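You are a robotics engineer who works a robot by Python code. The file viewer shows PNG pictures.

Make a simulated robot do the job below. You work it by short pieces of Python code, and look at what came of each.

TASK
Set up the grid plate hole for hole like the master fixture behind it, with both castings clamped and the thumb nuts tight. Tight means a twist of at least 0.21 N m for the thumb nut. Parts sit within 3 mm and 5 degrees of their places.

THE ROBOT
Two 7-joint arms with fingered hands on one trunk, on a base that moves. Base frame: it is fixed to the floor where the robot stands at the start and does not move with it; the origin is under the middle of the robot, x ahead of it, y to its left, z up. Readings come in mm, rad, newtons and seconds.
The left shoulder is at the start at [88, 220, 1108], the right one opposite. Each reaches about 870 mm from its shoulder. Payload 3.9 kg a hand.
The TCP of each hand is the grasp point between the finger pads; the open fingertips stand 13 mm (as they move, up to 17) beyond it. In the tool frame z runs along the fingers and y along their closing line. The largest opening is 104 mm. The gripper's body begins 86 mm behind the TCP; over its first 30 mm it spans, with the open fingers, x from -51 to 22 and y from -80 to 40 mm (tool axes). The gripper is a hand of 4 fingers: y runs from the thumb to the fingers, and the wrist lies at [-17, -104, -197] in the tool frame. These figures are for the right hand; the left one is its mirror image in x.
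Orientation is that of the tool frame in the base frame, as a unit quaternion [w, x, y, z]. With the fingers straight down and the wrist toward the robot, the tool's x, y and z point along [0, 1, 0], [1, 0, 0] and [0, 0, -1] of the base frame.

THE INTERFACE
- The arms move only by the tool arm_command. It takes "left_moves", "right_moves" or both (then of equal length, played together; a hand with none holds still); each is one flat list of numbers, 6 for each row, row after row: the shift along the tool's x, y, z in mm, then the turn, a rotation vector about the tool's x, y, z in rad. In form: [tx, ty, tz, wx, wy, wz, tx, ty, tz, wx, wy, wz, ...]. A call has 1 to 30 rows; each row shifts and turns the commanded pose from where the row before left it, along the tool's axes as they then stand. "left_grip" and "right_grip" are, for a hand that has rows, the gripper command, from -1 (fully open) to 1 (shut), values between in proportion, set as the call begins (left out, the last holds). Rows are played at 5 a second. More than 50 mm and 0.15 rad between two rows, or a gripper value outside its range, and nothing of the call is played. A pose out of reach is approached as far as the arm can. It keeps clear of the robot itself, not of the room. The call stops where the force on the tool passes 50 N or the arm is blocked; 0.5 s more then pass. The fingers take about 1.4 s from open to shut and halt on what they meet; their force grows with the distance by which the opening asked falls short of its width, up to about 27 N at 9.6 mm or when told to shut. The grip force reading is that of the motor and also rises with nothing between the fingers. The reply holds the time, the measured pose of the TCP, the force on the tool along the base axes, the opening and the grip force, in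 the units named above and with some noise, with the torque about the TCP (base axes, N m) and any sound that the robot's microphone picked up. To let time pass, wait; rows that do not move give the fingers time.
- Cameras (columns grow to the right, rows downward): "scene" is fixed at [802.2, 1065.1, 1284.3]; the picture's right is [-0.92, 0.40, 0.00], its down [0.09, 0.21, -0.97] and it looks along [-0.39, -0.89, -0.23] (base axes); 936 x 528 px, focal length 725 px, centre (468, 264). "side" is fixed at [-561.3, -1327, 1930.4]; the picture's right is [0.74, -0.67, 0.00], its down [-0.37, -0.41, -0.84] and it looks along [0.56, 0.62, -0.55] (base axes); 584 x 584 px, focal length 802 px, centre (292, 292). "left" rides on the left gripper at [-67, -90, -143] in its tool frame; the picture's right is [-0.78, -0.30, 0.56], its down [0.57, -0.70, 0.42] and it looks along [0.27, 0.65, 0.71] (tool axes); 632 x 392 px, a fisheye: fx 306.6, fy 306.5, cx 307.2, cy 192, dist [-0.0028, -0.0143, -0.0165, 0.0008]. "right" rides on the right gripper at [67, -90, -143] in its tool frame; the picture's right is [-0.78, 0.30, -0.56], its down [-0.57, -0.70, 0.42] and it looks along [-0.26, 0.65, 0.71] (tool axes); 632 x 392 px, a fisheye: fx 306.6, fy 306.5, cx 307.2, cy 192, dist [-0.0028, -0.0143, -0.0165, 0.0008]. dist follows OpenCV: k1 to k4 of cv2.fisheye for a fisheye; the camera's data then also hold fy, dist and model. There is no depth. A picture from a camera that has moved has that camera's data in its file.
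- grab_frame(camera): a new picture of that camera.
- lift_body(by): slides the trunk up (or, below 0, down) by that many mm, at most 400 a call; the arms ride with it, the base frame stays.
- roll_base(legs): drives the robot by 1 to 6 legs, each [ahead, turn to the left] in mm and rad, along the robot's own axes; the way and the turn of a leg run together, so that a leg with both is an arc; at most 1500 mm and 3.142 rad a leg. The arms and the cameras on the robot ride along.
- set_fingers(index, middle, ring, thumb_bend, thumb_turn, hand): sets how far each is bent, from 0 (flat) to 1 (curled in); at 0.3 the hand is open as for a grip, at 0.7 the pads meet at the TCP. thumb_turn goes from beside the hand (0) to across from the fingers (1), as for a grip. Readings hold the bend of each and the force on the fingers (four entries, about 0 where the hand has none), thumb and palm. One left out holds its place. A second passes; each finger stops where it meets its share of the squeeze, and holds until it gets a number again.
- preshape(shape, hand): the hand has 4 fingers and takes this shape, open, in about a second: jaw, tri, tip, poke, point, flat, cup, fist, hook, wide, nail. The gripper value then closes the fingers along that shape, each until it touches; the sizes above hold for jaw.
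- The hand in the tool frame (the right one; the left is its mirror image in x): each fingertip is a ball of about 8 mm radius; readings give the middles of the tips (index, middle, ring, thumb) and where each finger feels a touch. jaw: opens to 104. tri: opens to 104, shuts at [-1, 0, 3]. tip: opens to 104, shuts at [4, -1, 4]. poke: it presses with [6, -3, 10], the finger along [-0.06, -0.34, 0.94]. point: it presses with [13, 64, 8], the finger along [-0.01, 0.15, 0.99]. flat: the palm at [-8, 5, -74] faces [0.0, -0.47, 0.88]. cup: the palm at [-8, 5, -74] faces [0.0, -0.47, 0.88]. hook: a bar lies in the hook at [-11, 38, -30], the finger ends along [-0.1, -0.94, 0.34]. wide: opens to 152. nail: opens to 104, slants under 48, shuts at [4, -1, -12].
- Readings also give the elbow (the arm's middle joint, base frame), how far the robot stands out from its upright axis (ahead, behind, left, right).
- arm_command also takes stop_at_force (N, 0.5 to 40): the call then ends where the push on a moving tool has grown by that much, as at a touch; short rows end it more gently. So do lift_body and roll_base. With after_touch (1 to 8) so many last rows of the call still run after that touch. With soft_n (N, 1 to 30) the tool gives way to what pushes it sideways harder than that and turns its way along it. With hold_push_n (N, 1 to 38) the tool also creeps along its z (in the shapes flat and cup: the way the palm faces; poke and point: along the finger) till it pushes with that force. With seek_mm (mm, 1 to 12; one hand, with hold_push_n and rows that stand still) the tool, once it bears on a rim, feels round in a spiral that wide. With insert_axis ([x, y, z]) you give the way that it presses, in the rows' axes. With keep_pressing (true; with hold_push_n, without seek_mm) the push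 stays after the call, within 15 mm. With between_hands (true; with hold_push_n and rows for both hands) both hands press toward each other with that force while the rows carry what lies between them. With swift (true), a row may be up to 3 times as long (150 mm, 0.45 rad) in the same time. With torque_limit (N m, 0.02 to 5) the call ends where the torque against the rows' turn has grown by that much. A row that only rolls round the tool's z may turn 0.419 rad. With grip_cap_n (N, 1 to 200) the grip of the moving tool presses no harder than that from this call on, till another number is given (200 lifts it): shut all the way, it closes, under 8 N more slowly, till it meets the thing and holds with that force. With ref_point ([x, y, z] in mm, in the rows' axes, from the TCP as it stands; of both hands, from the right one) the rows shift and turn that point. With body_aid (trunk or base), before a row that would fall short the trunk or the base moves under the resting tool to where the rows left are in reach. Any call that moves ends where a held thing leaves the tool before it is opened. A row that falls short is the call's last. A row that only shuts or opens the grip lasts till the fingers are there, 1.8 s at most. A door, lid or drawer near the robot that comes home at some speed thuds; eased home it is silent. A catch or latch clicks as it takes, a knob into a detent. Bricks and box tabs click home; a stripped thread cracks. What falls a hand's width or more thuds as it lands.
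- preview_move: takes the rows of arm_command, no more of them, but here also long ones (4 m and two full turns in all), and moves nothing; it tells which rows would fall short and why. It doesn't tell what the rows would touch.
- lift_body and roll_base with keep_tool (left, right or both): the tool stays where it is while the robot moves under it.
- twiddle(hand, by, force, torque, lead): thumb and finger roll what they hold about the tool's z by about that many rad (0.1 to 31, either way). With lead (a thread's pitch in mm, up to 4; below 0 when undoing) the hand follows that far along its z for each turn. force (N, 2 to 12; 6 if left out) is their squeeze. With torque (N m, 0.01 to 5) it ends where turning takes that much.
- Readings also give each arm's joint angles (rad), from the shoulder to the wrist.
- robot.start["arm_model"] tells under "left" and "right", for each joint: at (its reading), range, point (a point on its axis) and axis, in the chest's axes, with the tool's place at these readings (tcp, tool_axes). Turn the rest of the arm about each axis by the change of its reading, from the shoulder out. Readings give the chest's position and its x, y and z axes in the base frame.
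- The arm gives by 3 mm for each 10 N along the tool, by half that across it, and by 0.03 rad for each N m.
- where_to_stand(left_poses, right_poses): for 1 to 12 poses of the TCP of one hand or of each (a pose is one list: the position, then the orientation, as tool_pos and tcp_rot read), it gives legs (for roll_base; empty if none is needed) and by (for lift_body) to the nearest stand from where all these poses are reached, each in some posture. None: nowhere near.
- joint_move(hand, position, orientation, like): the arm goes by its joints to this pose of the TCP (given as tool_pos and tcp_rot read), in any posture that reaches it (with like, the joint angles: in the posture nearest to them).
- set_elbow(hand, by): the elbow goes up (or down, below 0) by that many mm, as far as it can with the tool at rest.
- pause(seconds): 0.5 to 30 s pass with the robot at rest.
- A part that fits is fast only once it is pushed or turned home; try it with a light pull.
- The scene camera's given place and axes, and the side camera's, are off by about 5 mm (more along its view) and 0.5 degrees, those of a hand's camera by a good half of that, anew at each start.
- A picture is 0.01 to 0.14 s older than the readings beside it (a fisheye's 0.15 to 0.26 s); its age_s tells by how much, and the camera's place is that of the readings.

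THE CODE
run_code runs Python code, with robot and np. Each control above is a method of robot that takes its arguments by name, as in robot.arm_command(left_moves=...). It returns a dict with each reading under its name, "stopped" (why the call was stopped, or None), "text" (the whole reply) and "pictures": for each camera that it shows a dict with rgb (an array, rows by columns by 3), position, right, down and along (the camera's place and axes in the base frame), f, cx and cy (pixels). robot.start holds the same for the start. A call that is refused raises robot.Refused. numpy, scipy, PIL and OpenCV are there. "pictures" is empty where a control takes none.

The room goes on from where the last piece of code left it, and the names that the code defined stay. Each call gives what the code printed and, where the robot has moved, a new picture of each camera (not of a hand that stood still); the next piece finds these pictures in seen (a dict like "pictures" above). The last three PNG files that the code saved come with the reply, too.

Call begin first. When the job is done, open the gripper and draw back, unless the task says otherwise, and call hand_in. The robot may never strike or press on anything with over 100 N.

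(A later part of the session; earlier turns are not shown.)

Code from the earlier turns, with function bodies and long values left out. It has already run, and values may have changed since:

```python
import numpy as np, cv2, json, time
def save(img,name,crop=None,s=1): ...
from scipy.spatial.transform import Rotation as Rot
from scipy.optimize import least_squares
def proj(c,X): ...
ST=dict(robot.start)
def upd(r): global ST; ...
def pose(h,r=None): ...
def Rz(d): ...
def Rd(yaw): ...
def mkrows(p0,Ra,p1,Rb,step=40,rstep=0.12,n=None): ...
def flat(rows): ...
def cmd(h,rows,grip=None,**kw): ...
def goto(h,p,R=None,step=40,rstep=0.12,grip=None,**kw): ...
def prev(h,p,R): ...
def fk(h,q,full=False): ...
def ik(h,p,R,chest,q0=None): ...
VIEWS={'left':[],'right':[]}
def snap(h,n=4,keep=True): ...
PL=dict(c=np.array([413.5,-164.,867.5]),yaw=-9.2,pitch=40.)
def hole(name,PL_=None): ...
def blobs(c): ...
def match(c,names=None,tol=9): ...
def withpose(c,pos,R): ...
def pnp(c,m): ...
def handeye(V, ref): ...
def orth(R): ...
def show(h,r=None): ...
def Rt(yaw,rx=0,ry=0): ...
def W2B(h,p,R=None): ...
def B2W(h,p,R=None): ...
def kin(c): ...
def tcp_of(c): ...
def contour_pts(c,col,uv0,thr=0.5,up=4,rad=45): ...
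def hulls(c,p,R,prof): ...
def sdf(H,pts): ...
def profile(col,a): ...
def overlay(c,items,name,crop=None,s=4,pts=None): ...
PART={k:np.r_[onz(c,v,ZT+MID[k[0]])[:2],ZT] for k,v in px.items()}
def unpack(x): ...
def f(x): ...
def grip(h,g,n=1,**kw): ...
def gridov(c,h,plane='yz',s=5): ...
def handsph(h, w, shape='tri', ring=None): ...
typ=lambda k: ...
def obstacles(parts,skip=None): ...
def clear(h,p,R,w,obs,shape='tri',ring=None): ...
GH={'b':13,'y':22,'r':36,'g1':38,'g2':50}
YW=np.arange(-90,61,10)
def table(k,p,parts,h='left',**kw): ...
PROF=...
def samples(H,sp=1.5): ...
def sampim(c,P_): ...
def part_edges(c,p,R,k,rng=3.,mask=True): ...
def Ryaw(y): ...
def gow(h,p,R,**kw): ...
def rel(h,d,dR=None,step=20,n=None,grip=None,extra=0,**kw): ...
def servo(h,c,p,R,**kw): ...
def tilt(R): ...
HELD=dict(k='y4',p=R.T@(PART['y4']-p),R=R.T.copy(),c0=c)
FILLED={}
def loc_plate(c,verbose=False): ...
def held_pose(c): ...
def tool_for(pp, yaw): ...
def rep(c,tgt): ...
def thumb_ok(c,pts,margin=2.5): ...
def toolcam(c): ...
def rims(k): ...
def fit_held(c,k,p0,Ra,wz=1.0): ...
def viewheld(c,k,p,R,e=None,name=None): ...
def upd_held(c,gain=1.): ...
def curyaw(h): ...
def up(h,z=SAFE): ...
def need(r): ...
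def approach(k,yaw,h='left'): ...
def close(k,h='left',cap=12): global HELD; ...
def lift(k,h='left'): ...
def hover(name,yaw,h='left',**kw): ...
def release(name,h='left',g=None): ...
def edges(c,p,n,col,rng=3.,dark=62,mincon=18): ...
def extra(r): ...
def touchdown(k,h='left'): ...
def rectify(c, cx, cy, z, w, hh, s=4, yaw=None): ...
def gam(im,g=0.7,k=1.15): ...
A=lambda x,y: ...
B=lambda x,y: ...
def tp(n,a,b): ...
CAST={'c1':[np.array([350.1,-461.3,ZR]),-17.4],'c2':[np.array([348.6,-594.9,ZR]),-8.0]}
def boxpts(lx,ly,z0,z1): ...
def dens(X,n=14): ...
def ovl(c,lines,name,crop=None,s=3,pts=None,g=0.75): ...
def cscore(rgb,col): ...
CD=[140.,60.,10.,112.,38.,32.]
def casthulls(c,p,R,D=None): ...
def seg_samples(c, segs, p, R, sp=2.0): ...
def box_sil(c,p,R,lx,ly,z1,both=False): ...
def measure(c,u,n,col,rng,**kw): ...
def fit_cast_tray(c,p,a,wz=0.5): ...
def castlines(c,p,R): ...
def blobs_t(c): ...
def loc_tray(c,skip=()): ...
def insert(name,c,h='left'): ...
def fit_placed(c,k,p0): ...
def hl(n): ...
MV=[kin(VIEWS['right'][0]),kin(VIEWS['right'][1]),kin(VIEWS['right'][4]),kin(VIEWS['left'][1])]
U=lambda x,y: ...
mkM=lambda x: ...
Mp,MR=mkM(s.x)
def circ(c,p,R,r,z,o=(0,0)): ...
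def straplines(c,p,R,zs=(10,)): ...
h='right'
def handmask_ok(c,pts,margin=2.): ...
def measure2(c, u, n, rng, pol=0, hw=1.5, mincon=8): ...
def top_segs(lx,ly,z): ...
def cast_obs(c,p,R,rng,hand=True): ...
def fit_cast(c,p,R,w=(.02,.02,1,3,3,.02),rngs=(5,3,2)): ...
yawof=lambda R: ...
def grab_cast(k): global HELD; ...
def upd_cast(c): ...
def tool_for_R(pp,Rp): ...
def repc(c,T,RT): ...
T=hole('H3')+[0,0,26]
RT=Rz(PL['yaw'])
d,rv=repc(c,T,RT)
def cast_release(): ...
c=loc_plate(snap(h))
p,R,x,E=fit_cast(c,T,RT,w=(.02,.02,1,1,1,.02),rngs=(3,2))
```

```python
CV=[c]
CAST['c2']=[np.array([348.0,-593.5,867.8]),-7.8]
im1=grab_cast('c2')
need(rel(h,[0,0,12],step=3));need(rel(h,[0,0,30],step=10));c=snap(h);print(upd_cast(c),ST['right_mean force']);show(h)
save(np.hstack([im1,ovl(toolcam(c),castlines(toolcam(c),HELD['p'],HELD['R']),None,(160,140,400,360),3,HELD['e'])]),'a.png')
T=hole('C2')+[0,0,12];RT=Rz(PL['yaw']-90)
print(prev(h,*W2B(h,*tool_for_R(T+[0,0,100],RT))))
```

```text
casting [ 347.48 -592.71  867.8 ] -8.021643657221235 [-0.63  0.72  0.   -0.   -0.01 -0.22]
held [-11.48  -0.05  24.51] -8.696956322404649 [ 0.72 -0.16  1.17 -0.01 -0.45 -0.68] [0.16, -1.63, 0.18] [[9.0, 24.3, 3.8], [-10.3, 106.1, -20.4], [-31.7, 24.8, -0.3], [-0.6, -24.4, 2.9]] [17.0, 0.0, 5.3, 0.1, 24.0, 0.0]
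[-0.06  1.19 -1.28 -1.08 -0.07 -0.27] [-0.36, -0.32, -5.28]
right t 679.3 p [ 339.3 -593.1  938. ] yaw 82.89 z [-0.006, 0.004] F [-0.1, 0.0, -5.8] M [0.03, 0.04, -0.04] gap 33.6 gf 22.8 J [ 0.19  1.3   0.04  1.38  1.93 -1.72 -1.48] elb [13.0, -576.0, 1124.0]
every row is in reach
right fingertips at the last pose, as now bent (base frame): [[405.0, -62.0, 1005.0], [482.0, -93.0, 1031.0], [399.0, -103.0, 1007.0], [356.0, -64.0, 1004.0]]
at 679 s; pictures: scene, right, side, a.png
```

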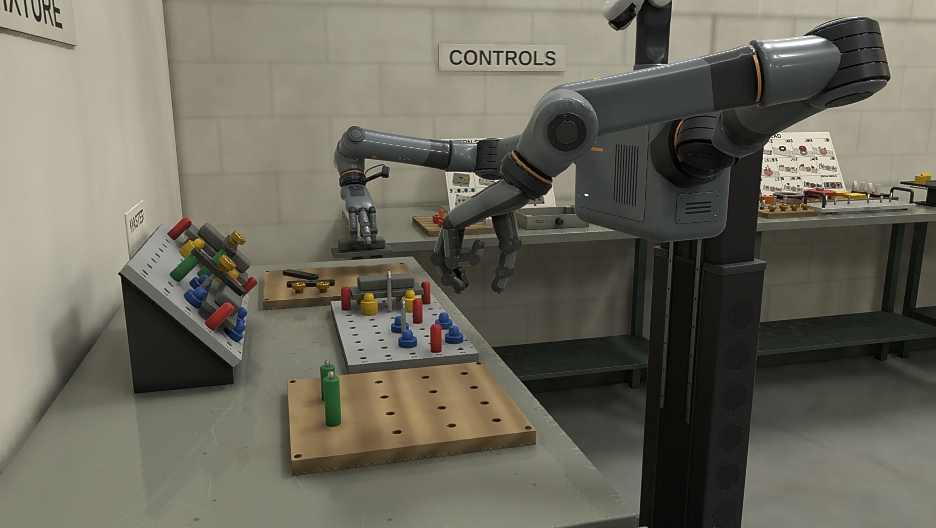

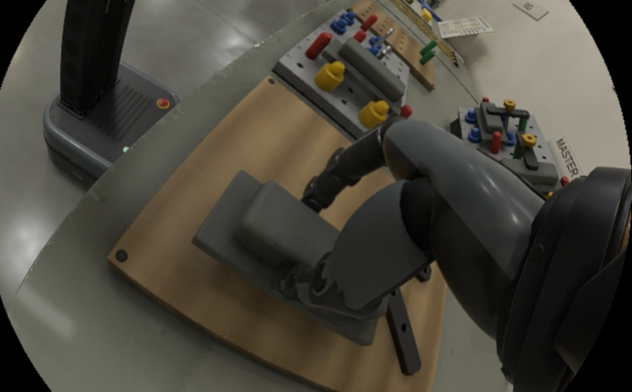

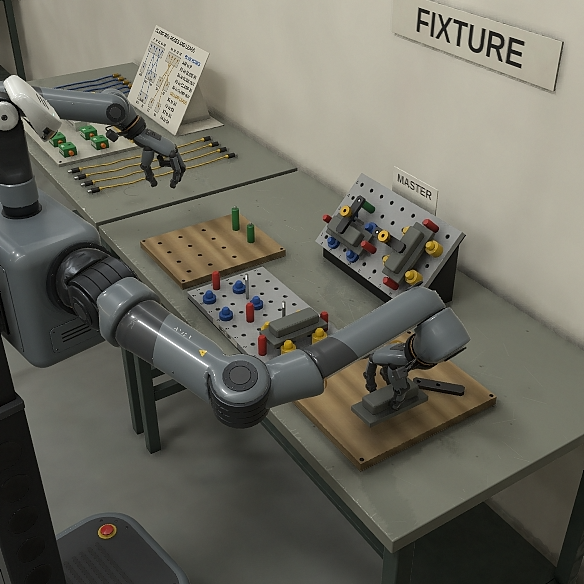

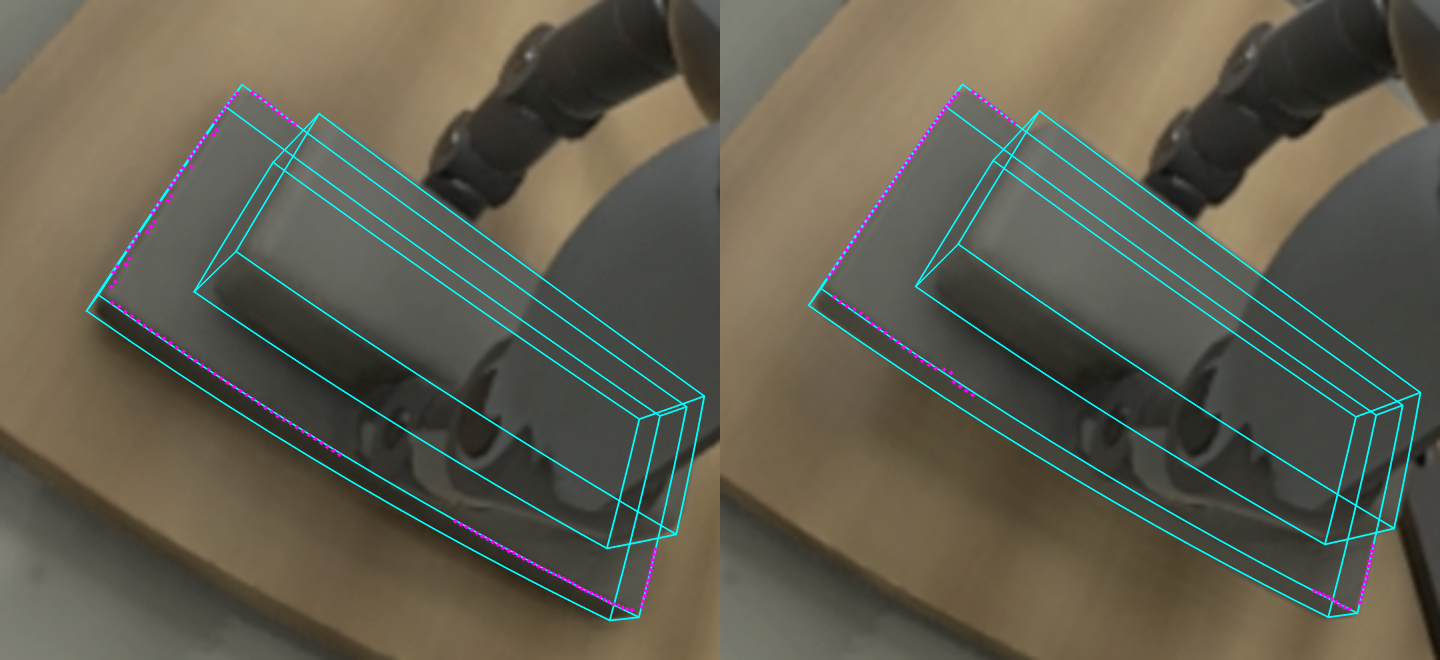

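```python
up(h,1020);need(gow(h,*tool_for_R(T+[0,0,115],RT),step=25,rstep=0.09));c=loc_plate(snap(h));print(upd_cast(c));repc(c,T,RT);show(h)
need(servo(h,c,*tool_for_R(T+[0,0,70],RT),step=8));c=loc_plate(snap(h));print(upd_cast(c));d,rv=repc(c,T,RT);assert np.hypot(*d[:2])<3
need(servo(h,c,*tool_for_R(T+[0,0,39],RT),step=5,stop_at_force=4));c=loc_plate(snap(h));print(upd_cast(c));d,rv=repc(c,T,RT);show(h)
ovl(c,castlines(c,*held_pose(c))+[np.vstack([q,q[:1]]) for k in FILLED for q in hulls(c,PART[k],np.eye(3),PROF[typ(k)])],'a.png',(110,100,420,370),4,HELD['e']);
```

```text
[-0.65  0.14 -1.16 -0.76  1.58 -0.82]
  holes 11 rms 0.12 off [ -0.84   1.29 113.2 ] rot [ 0.43  1.73 -0.7 ] F [0.37, -0.04, -5.45]
right t 685.7 p [ 380.2  -67.5 1021.7] yaw -7.55 z [0.03, 0.011] F [0.2, 0.5, -5.2] M [0.06, -0.04, -0.03] gap 33.6 gf 22.9 J [ 1.05  0.65 -1.06  2.21  0.61 -1.87  1.61] elb [222.0, -400.0, 1105.0]
[-0.62  0.52 -1.67 -0.27  1.33 -0.96]
  holes 8 rms 0.13 off [ 0.51  0.01 69.49] rot [ 0.54 -0.36 -0.53] F [0.22, 0.63, -5.04]
[-0.87 -0.34 -0.78 -1.38  2.45 -0.53]
  holes 8 rms 0.14 off [-0.82 -0.04 40.35] rot [-1.1   1.06  0.45] F [-0.11, 0.0, -5.23]
right t 690.7 p [381.  -68.1 947. ] yaw -6.73 z [0.009, -0.013] F [0.5, 1.3, -4.4] M [0.06, 0.01, 0.04] gap 33.6 gf 22.3 J [ 0.98  0.66 -1.2   2.15  0.49 -1.75  1.62] elb [209.0, -407.0, 1085.0]
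at 691 s; pictures: scene, right, side, a.png
```

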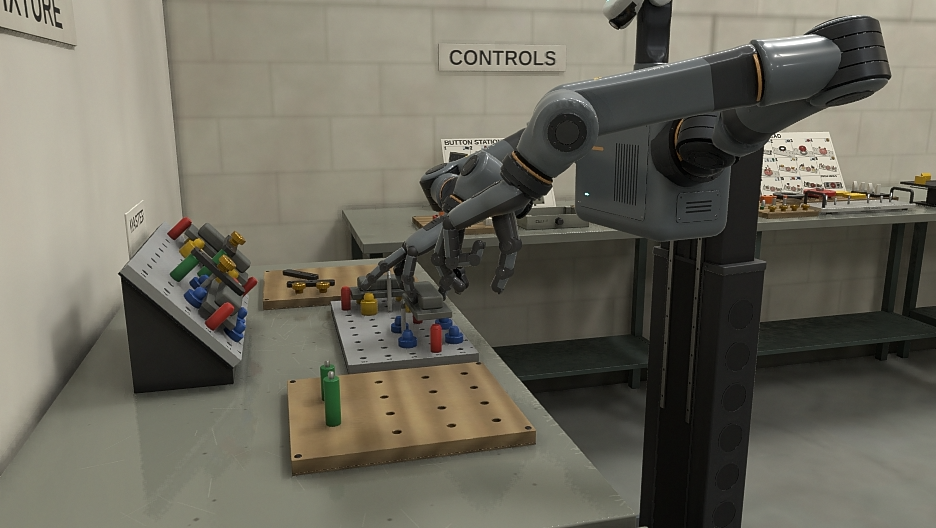

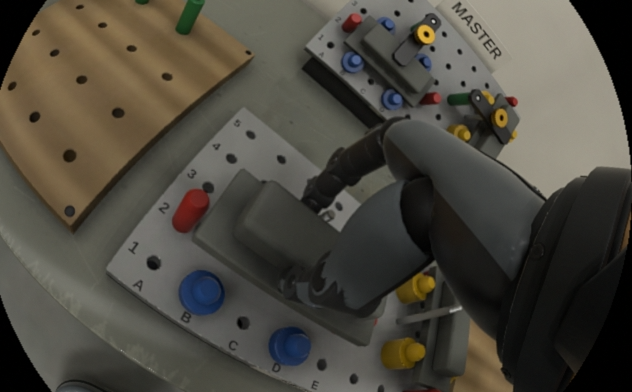

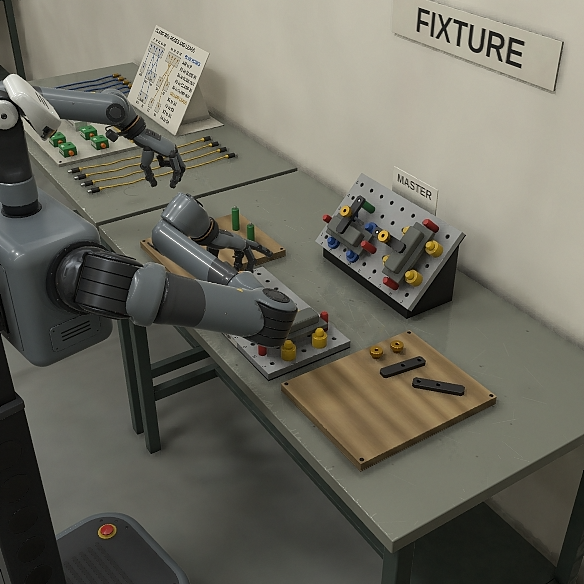

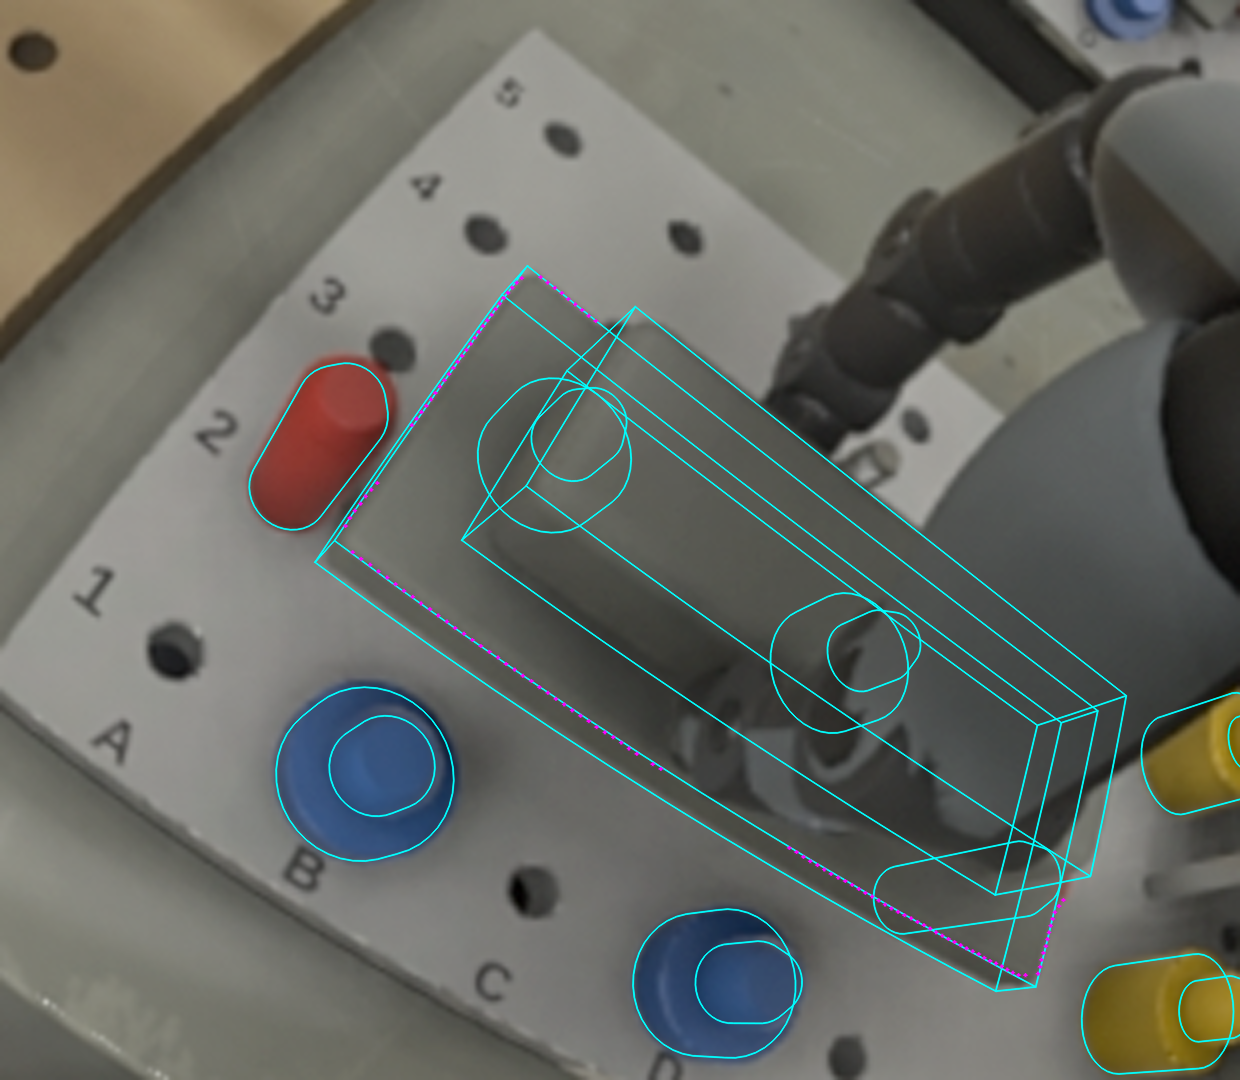

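```python
rel(h,Rz(PL['yaw'])@[0.3,0,0]);r=rel(h,[0,0,-d[2]+20],step=1.5,stop_at_force=4);c=loc_plate(snap(h));print(upd_cast(c));d,rv=repc(c,T,RT)
assert not r['stopped']
if np.hypot(*d[:2])>0.6: rel(h,-Rz(PL['yaw'])@[d[0]*.7,d[1]*.7,0])
r=rel(h,[0,0,-d[2]-4],step=1.5,stop_at_force=5);c=loc_plate(snap(h));print(upd_cast(c));d,rv=repc(c,T,RT);show(h);print(ST['right_finger forces'])
```

```text
[-1.05 -0.68 -0.48 -1.83  3.05 -0.31]
  holes 8 rms 0.17 off [-0.59 -0.32 19.66] rot [-1.56  1.67  0.63] F [0.0, 0.16, -5.31]
STOPPED: stopped in row 16 (right hand): the force on the tool changed by as much as was asked; the commanded pose now lies on the row's line, as far along as the tool got
[-0.62 -0.95  0.   -2.7   3.37 -0.11]
  holes 9 rms 0.17 off [ 0.11 -0.58  2.96] rot [-2.4   1.94  0.83] F [-0.84, 0.49, -3.86]
right t 699.4 p [381.9 -67.7 910.4] yaw -6.80 z [0.013, -0.015] F [-0.5, -0.3, -4.1] M [0.01, -0.03, -0.02] gap 33.6 gf 22.7 J [ 0.95  0.65 -1.27  2.1   0.42 -1.68  1.65] elb [199.0, -410.0, 1073.0]
[17.1, 0.1, 5.2, 0.0, 22.9, 0.0]
at 699 s; pictures: scene, right, side
```

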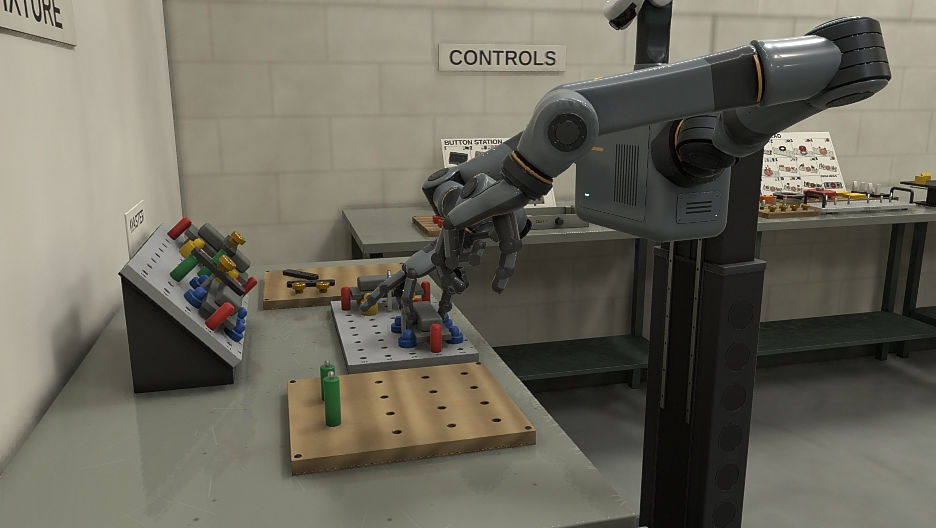

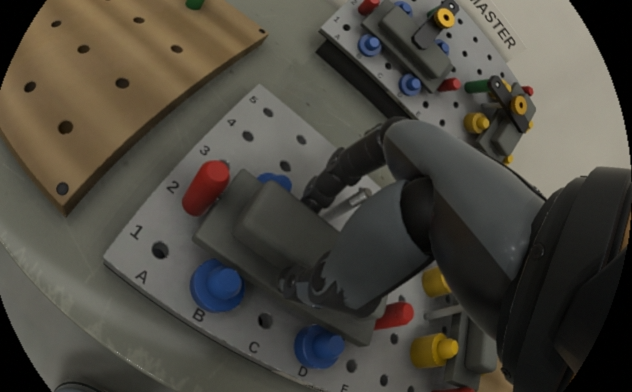

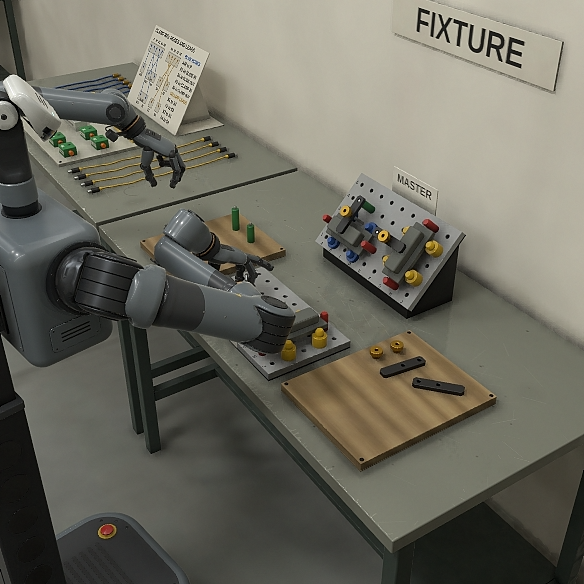

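```python
r=cmd(h,[[0]*6]*6,hold_push_n=7);c=loc_plate(snap(h));print(upd_cast(c));d,rv=repc(c,T,RT)
r=upd(robot.set_fingers(hand=h,index=0.52,ring=0.52,thumb_bend=0.54));print(r['right_fingertips'],r['right_finger forces'])
need(rel(h,[0,0,55],step=6,stop_at_force=4));need(rel(h,[0,0,60],step=20))
TC={'c1':(hole('H3')+[0,0,26],Rz(PL['yaw'])),'c2':(hole('C2')+[0,0,12],Rz(PL['yaw']-90))}
for p_,y in((hole('C2')+[20,-110,150],10),(hole('H3')+[50,-90,150],0)):
    need(gow(h,p_,Ryaw(y)));CV.append(loc_plate(snap(h)))
need(goto(h,(330,-600,1080),Rt(10)));h='left'
for p_,y in((hole('C2')+[40,110,150],-20),(hole('H3')+[30,110,150],-30)):
    need(gow(h,p_,Ryaw(y)));CV.append(loc_plate(snap(h)))
def chk_cast(V):
  for c in V:
    for k,(T_,R_) in TC.items():
        uv=proj(c,T_)[0]
        if 40<uv[0]<590 and 30<uv[1]<370 and handmask_ok(c,uv[None],10)[0]:
            try: p,R,x,E=fit_cast(c,T_,R_,w=(.02,.02,3,3,3,.02),rngs=(3,2));print(c['h'],len(c['m']),k,Rz(-PL['yaw'])@(p-T_),x[3:],len(E))
            except Exception as e: print(e)
chk_cast(CV)
c=CV[1];save(np.hstack([ovl(CV[1],castlines(CV[1],*TC['c2']),None,(60,110,300,350),3),ovl(CV[4],castlines(CV[4],*TC['c1']),None,(330,110,570,350),3)]),'a.png')
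```

```text
[-0.48 -0.58  0.08 -2.27  3.04 -0.28]
  holes 9 rms 0.12 off [ 0.47 -0.63  2.42] rot [-1.79  1.6   0.66] F [-0.72, 0.14, 2.42]
[[10.2, 31.1, 3.8], [-10.3, 106.1, -20.4], [-31.7, 30.6, -1.0], [-2.9, -30.4, 2.4]] [0.0, 0.1, 0.1, 0.1, 0.0, 0.0]
right 21 c1 [1.43 1.06 0.  ] [-1.12 -0.01  0.72] 202
right 21 c2 [-0.55  2.83 -0.  ] [-0.    0.01  0.89] 101
right 20 c1 [1.09 0.21 0.  ] [0.   0.   1.43] 54
right 20 c2 [ 1.71 -0.09 -0.66] [-1.23  0.   -0.32] 216
right 14 c1 [0.49 0.48 1.15] [0.   0.   0.59] 253
left 21 c1 [ 1.54 -0.82  0.  ] [-0.01 -0.01  0.93] 151
left 21 c2 [ 2.   -1.35  0.  ] [-0.   -0.01 -0.08] 178
left 16 c1 [ 1.48 -0.21  0.  ] [ 0.   -0.02  0.5 ] 141
at 717 s; pictures: scene, right, left, side, a.png
```

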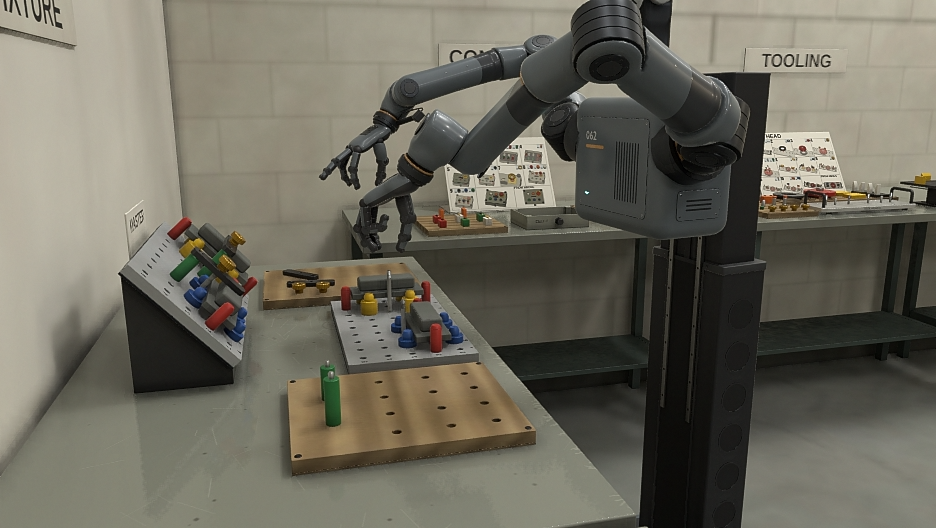

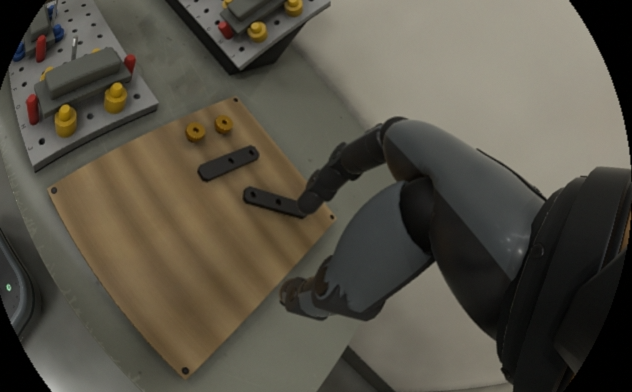

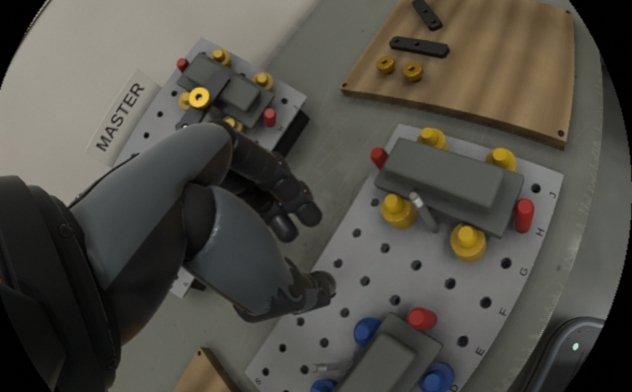

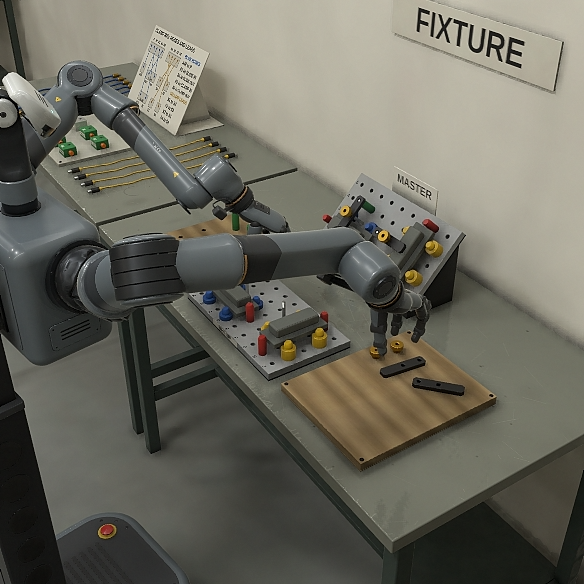

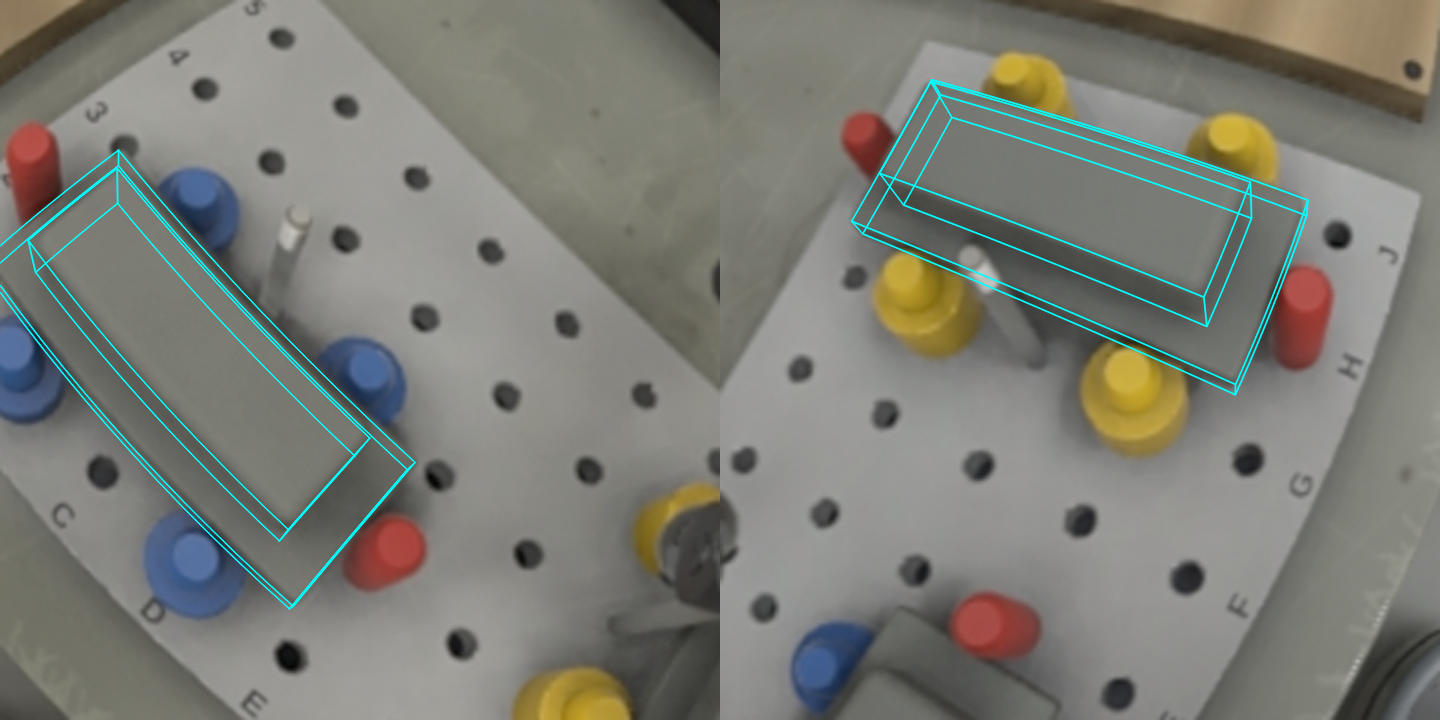

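```python
def multi_cast(V,T_,R_,dimsfree=True):
    x=np.zeros(8);mk=lambda x:(T_+R_@x[:3],R_@Rot.from_rotvec(np.radians(x[3:6])).as_matrix())
    sc=lambda x:np.array([1+x[6]/140,1+x[7]/60,1])
    V=[c for c in V if 30<proj(c,T_)[0,0]<600 and 20<proj(c,T_)[0,1]<380 and handmask_ok(c,proj(c,T_),10)[0]]
    for rng in(3,2.5,2):
        O=[cast_obs(c,*mk(x),rng) for c in V]
        def f(x):
            p_,Rr_=mk(x);return np.concatenate([((proj(c,(X*sc(x))@Rr_.T+p_)-E)*n).sum(1) for c,(X,n,E) in zip(V,O)]+[x*.05])
        s=least_squares(f,x,loss='cauchy',f_scale=.4);x=s.x
    return len(V),x,np.median(np.abs(s.fun)).round(2)
print('c1',multi_cast(CV,*TC['c1']));print('c2',multi_cast(CV[1:],*TC['c2']))
ST['right_shape']='jaw'
print('m1',multi_cast(MV,Mp+MR@(hl('H3')+[0,0,26]),MR));print('m2',multi_cast(MV,Mp+MR@(hl('C2')+[0,0,12]),MR@Rz(-90)))
sc=robot.grab_frame(camera='scene')['pictures']['scene'];save(gam(sc['rgb']),'a.png',(325,255,485,375),8)
```

```text
c1 (5, array([ 0.61,  0.17,  2.31, -1.74,  0.12,  0.63, -0.52, -0.31]), np.float64(0.24))
c2 (2, array([ 0.65,  1.05,  2.16, -0.27, -0.33, -0.27, -1.33, -0.92]), np.float64(0.16))
m1 (3, array([-0.  ,  0.22,  2.19, -0.49,  0.37,  0.05, -0.59, -1.18]), np.float64(0.39))
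m2 (2, array([-0.68, -0.08,  0.74,  0.23,  0.85, -0.17, -1.52,  0.4 ]), np.float64(0.22))
at 717 s; pictures: a.png
```

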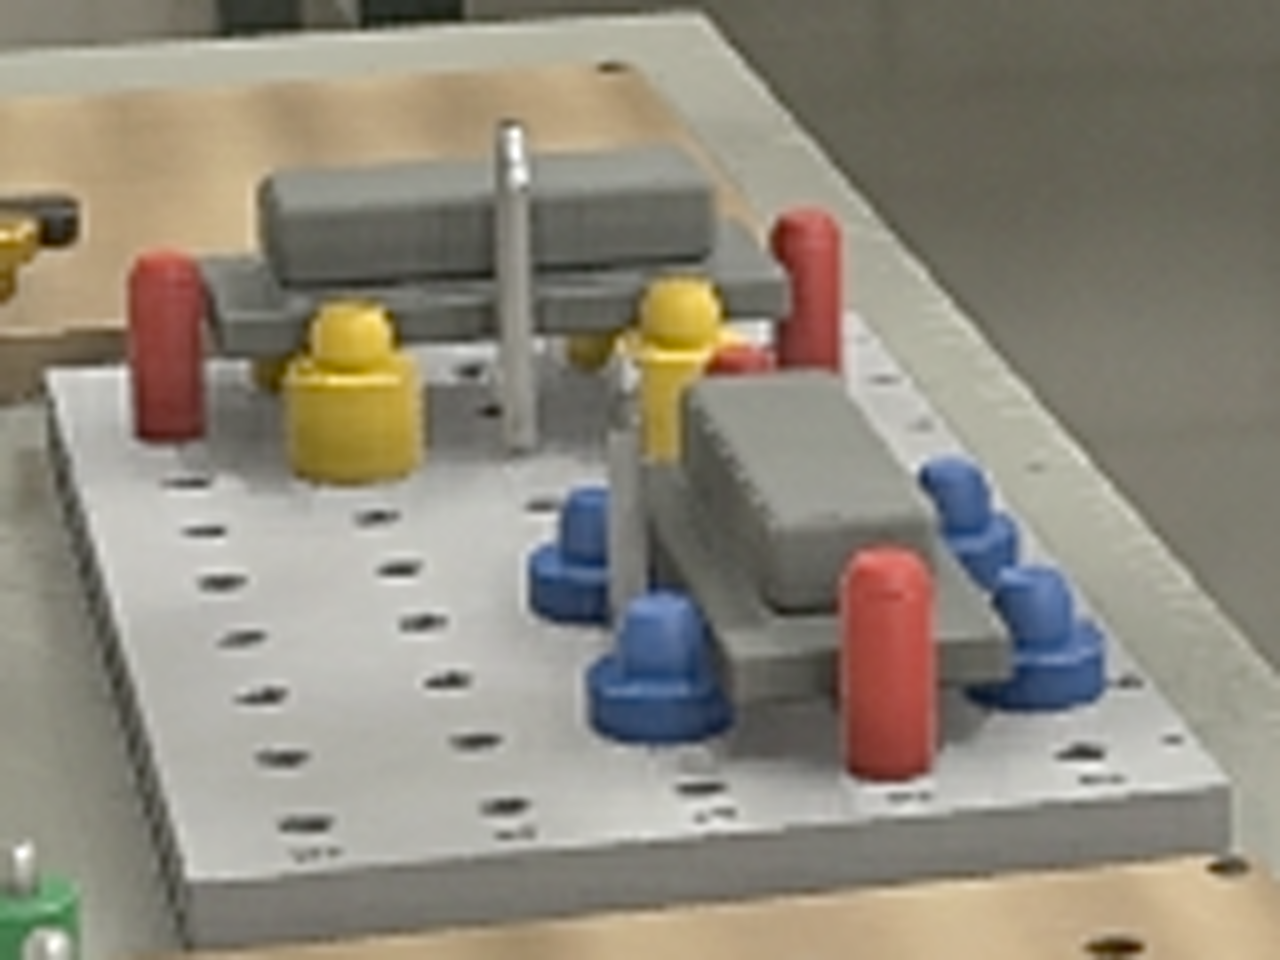

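```python
CD[2]=12.
_obst=obstacles
def obstacles(parts,skip=None):
    o=_obst(parts,skip)
    for k,(T_,R_) in TC.items():
        for s_ in np.linspace(-38,38,9):q=T_+R_@[s_,0,0];o.append((q[0],q[1],19,T_[2]+33,k))
        for s_ in np.linspace(-45,45,7):q=T_+R_@[s_,0,0];o.append((q[0],q[1],31,T_[2]+12,k))
    return o
GH['g1']=33;GH['g2']=42
pp={k:v.copy() for k,v in PART.items()};print('yaw  ',YW.tolist())
for k,n in [('g1','C4'),('g2','F3')]:
    print(k,'pick',table(k,pp[k],pp));pp[k]=hole(n);print('   ',n,table(k,pp[k],pp))
print(prev(h,PART['g1']+[0,0,150],Ryaw(-20)))
approach('g1',-20);close('g1',cap=10);c=lift('g1');show(h)
im=[viewheld(HELD['c0'],'g1',*HELD['ref']),viewheld(c,'g1',*HELD['fit'],HELD['e'])];save(np.hstack(im),'a.png')
```

```text
yaw   [-90, -80, -70, -60, -50, -40, -30, -20, -10, 0, 10, 20, 30, 40, 50, 60]
g1 pick [28, 29, 31, 35, 39, 39, 35, 33, 32, 32, 30, 27, 23, 22, 22, 18]
    C4 [16, 20, 20, 18, 14, 9, 4, -1, -6, -9, -6, -1, 4, 9, 7, 2]
g2 pick [99, 99, 99, 99, 99, 99, 99, 99, 99, 99, 99, 99, 99, 99, 99, 99]
    F3 [-3, -9, -9, -2, 3, 5, 3, 5, 9, 15, 17, 17, 16, 14, 9, 3]
every row is in reach
left fingertips at the last pose, as now bent (base frame): [[618.0, 100.0, 1013.0], [628.0, 118.0, 1014.0], [611.0, 149.0, 1073.0], [582.0, 131.0, 1017.0]]
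pick clearance (33.3, 'g2')
  hover [-0.31 -0.08 70.91] 2
  closed [ 1.19  0.39 36.44] F [0.43, -0.42, 0.18] ff [4.2, 3.2, 0.0, 0.1, 6.5, 0.1] tips [[-8.3, 11.4, 5.2], [10.6, 11.5, 3.4], [30.9, -6.5, -60.3], [-0.4, -18.4, 3.6]]
  lifted (array([ 0.41, -0.12, -0.09]), array([0.17, 0.8 , 0.13])) [0.1, 0.26, -1.65]
left t 731.3 p [599.8 118.9 970.4] yaw -29.23 z [-0.004, 0.002] F [0.5, -1.0, -1.3] M [0.0, 0.01, 0.02] gap 11.4 gf 10.1 J [ 1.68  1.02 -1.89  1.46  1.78 -0.52  0.23] elb [204.0, 301.0, 1292.0]
at 731 s; pictures: scene, left, side, a.png
```

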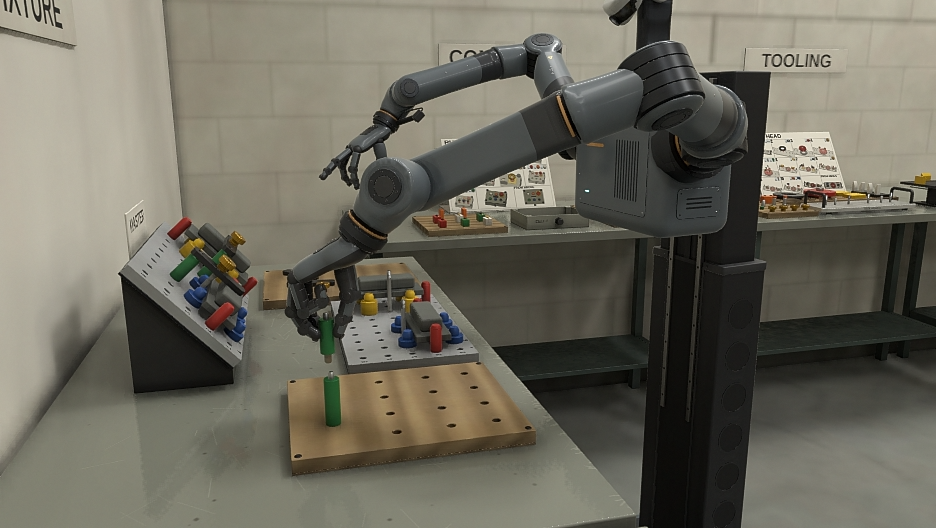

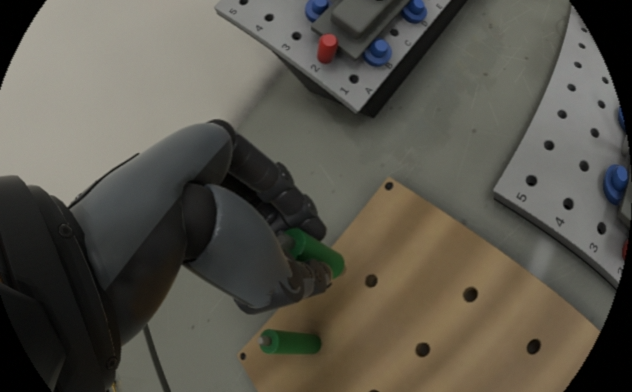

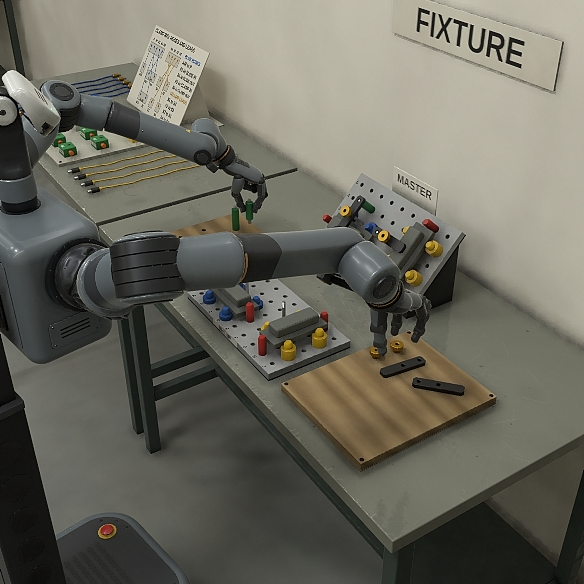

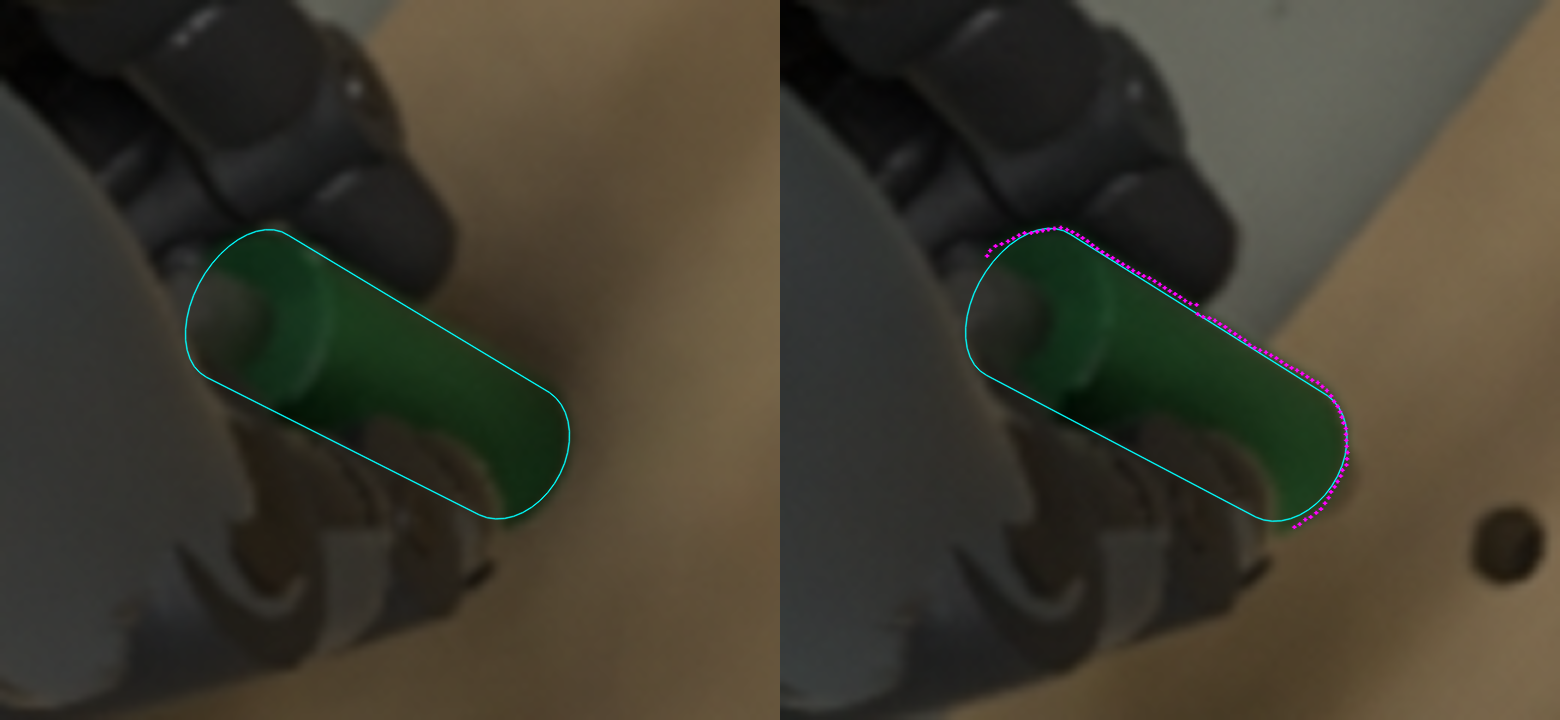

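```python
c=hover('C4',-70);viewheld(c,'g1',*HELD['fit'],HELD['e'],'a.png');c=insert('C4',c);c=release('C4')
```

```text
place clearance (20.9, 'b4')
  holes 19 rms 0.10 base [  2.15   1.82 125.18] tip [2.06 2.39] tilt [ 0.4  -2.71] F [-0.16, -0.13, -1.18]
  holes 19 rms 0.18 base [-0.86 -1.03 74.77] tip [-0.79 -1.3 ] tilt [-0.34  1.3 ] F [-0.16, -0.16, -1.27]
  creep (array([ 0.34, -0.19, -0.13]), array([1.12, 0.28, 0.12]))
  holes 16 rms 0.10 base [ 0.32 -0.61 24.82] tip [ 0.4  -0.72] tilt [-0.37  0.56] F [0.1, -0.45, -1.05]
  holes 15 rms 0.14 base [-0.04  0.85 15.39] tip [-0.08  0.94] tilt [ 0.21 -0.46] F [0.13, 0.28, -1.25]
  holes 15 rms 0.15 base [ 0.5  -0.49 15.19] tip [ 0.57 -0.51] tilt [-0.31  0.1 ] F [0.22, 0.0, -1.43]
  holes 15 rms 0.12 base [-0.24 -0.12 15.62] tip [-0.22 -0.08] tilt [-0.1  -0.16] F [0.33, -0.13, -1.1]
STOPPED: stopped in row 6 (left hand): the force on the tool changed by as much as was asked; the commanded pose now lies on the row's line, as far along as the tool got
  holes 15 rms 0.13 base [-0.79  0.17 12.28] tip [-1.04  0.55] tilt [ 1.19 -1.82] F [-0.51, 0.63, 0.29]
STOPPED: stopped in row 5 (left hand): it sank and bears again, or is held from two sides; the commanded pose is now the measured one
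['the left tool went since the first touch: [-0.8, -1.9, -13.8]']
  creep (array([ 0.73, -0.97, -0.26]), array([ 2.44, -0.06,  0.17]))
  holes 12 rms 0.18 base [-0.66 -1.38 -1.58] tip [-0.7  -1.24] tilt [ 0.19 -0.69] F [0.01, -0.41, 1.17]
  holes 12 rms 0.13 base [-0.63 -1.5  -1.65] tip [-0.7  -1.38] tilt [ 0.33 -0.56] F [0.61, 0.64, 2.82]
  placed g1 C4 3.0
at 757 s; pictures: scene, left, side, a.png
```

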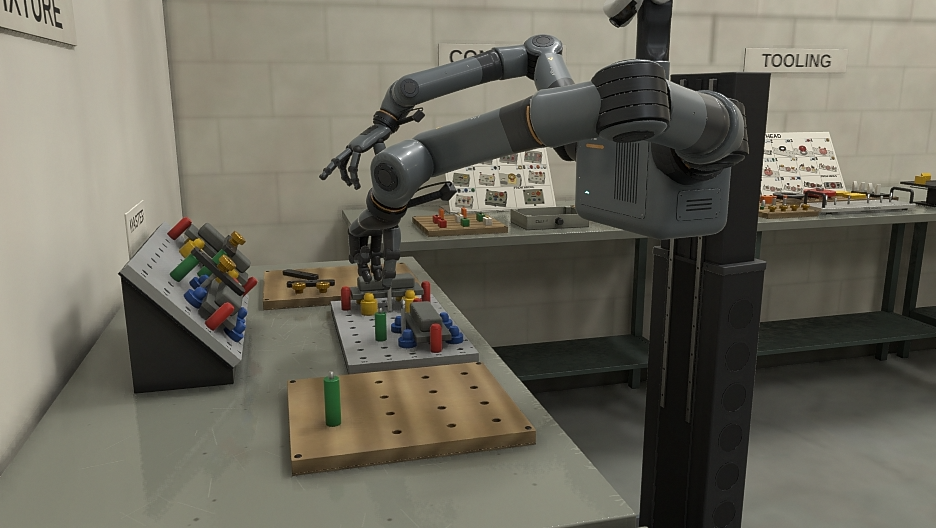

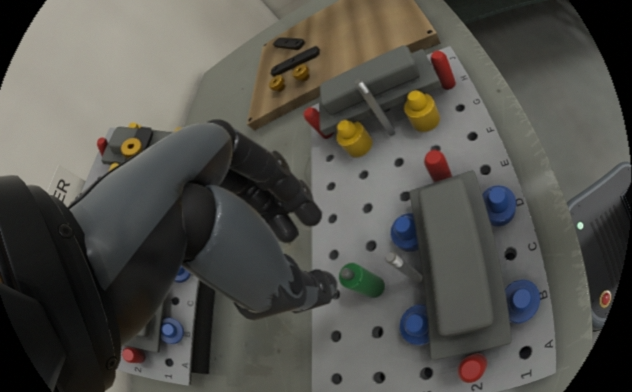

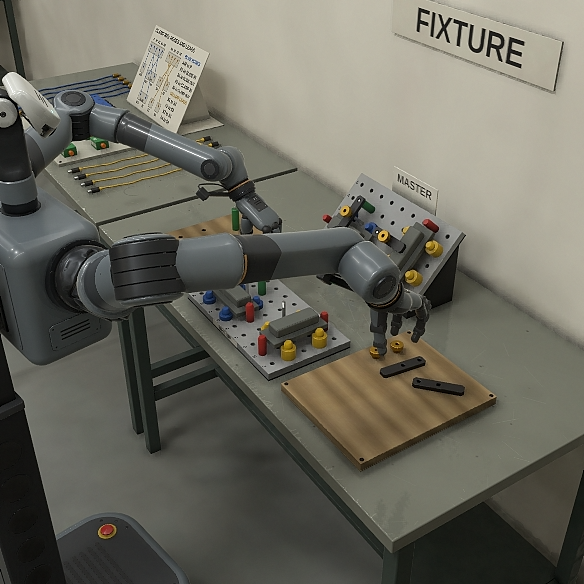

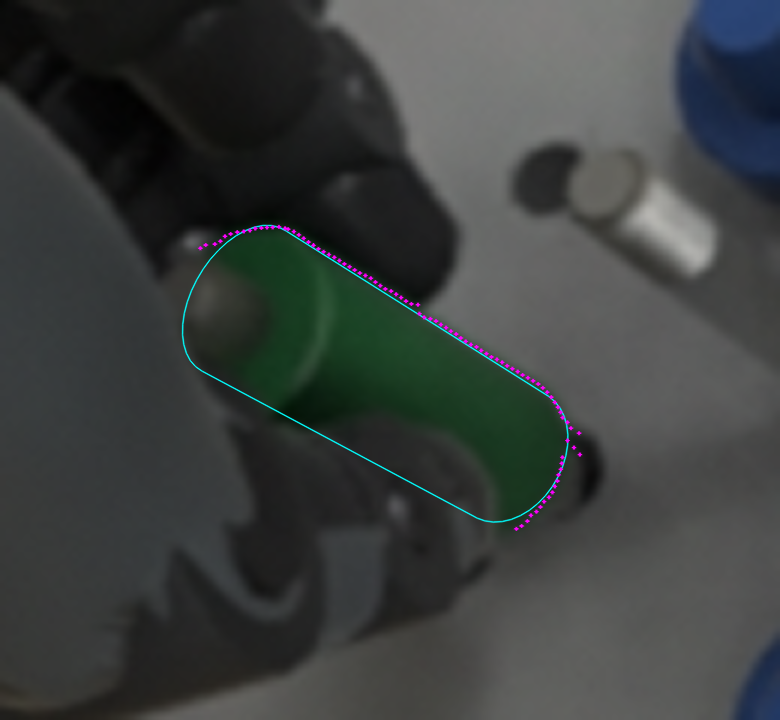

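```python
TRAYDZ=0.3
print(prev(h,PART['g2']+[0,0,150],Ryaw(0)))
approach('g2',0);close('g2',cap=10);c=lift('g2');show(h)
c=hover('F3',8);viewheld(c,'g2',*HELD['fit'],HELD['e'],'a.png');c=insert('F3',c);c=release('F3')
```

```text
every row is in reach
left fingertips at the last pose, as now bent (base frame): [[635.0, 188.0, 1016.0], [638.0, 208.0, 1016.0], [611.0, 232.0, 1074.0], [590.0, 205.0, 1017.0]]
pick clearance (99, None)
  hover [-1.06  1.25 82.38] 1
  closed [-0.63 -0.3  41.92] F [0.06, 0.35, -0.23] ff [5.1, 3.8, 0.1, 0.0, 8.1, 0.0] tips [[-8.7, 13.3, 3.7], [11.1, 9.4, 4.8], [30.1, -6.5, -57.4], [-0.3, -17.1, 3.0]]
  lifted (array([ 0.15, -0.35, -0.08]), array([ 2.4 , -0.07, -0.07])) [0.32, 0.0, -1.68]
left t 771.1 p [613.8 198.5 976.5] yaw -9.08 z [-0.009, 0.008] F [-0.2, -0.1, -1.0] M [0.03, 0.0, 0.02] gap 9.4 gf 9.8 J [ 1.72  1.09 -2.    1.45  1.59 -0.54  0.64] elb [191.0, 315.0, 1293.0]
place clearance (17.9, 'y3')
  holes 10 rms 0.10 base [ -3.25  -0.13 122.79] tip [-3.29 -0.06] tilt [ 0.18 -0.36] F [0.02, 0.08, -1.45]
  holes 10 rms 0.11 base [ 0.96 -0.07 76.45] tip [1.82 0.36] tilt [-4.11 -2.08] F [-0.1, 0.6, -1.4]
  creep (array([-0.03,  0.21, -0.14]), array([-2.79,  2.04,  0.07]))
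  holes 7 rms 0.16 base [-1.3  -0.67 24.47] tip [-1.46 -0.77] tilt [0.75 0.46] F [0.16, 0.21, -1.45]
  holes 6 rms 0.18 base [-1.14 -0.72 15.53] tip [-2.11 -1.37] tilt [4.65 3.07] F [-0.23, 0.16, -1.63]
  holes 6 rms 0.15 base [ 1.35  0.72 15.84] tip [0.51 0.13] tilt [4.01 2.81] F [-0.26, 0.01, -1.39]
  holes 6 rms 0.16 base [ 0.36  0.86 15.09] tip [-0.6   0.23] tilt [4.58 2.98] F [0.28, 0.07, -1.76]
  holes 6 rms 0.13 base [ 0.76  0.06 -0.3 ] tip [ 0.76 -0.27] tilt [-0.01  1.59] F [-0.49, -1.36, 1.61]
  holes 6 rms 0.17 base [ 0.67  0.06 -0.43] tip [ 0.82 -0.17] tilt [-0.75  1.08] F [-1.1, -1.41, 3.09]
  placed g2 F3 3.2
at 794 s; pictures: scene, left, side, a.png
```

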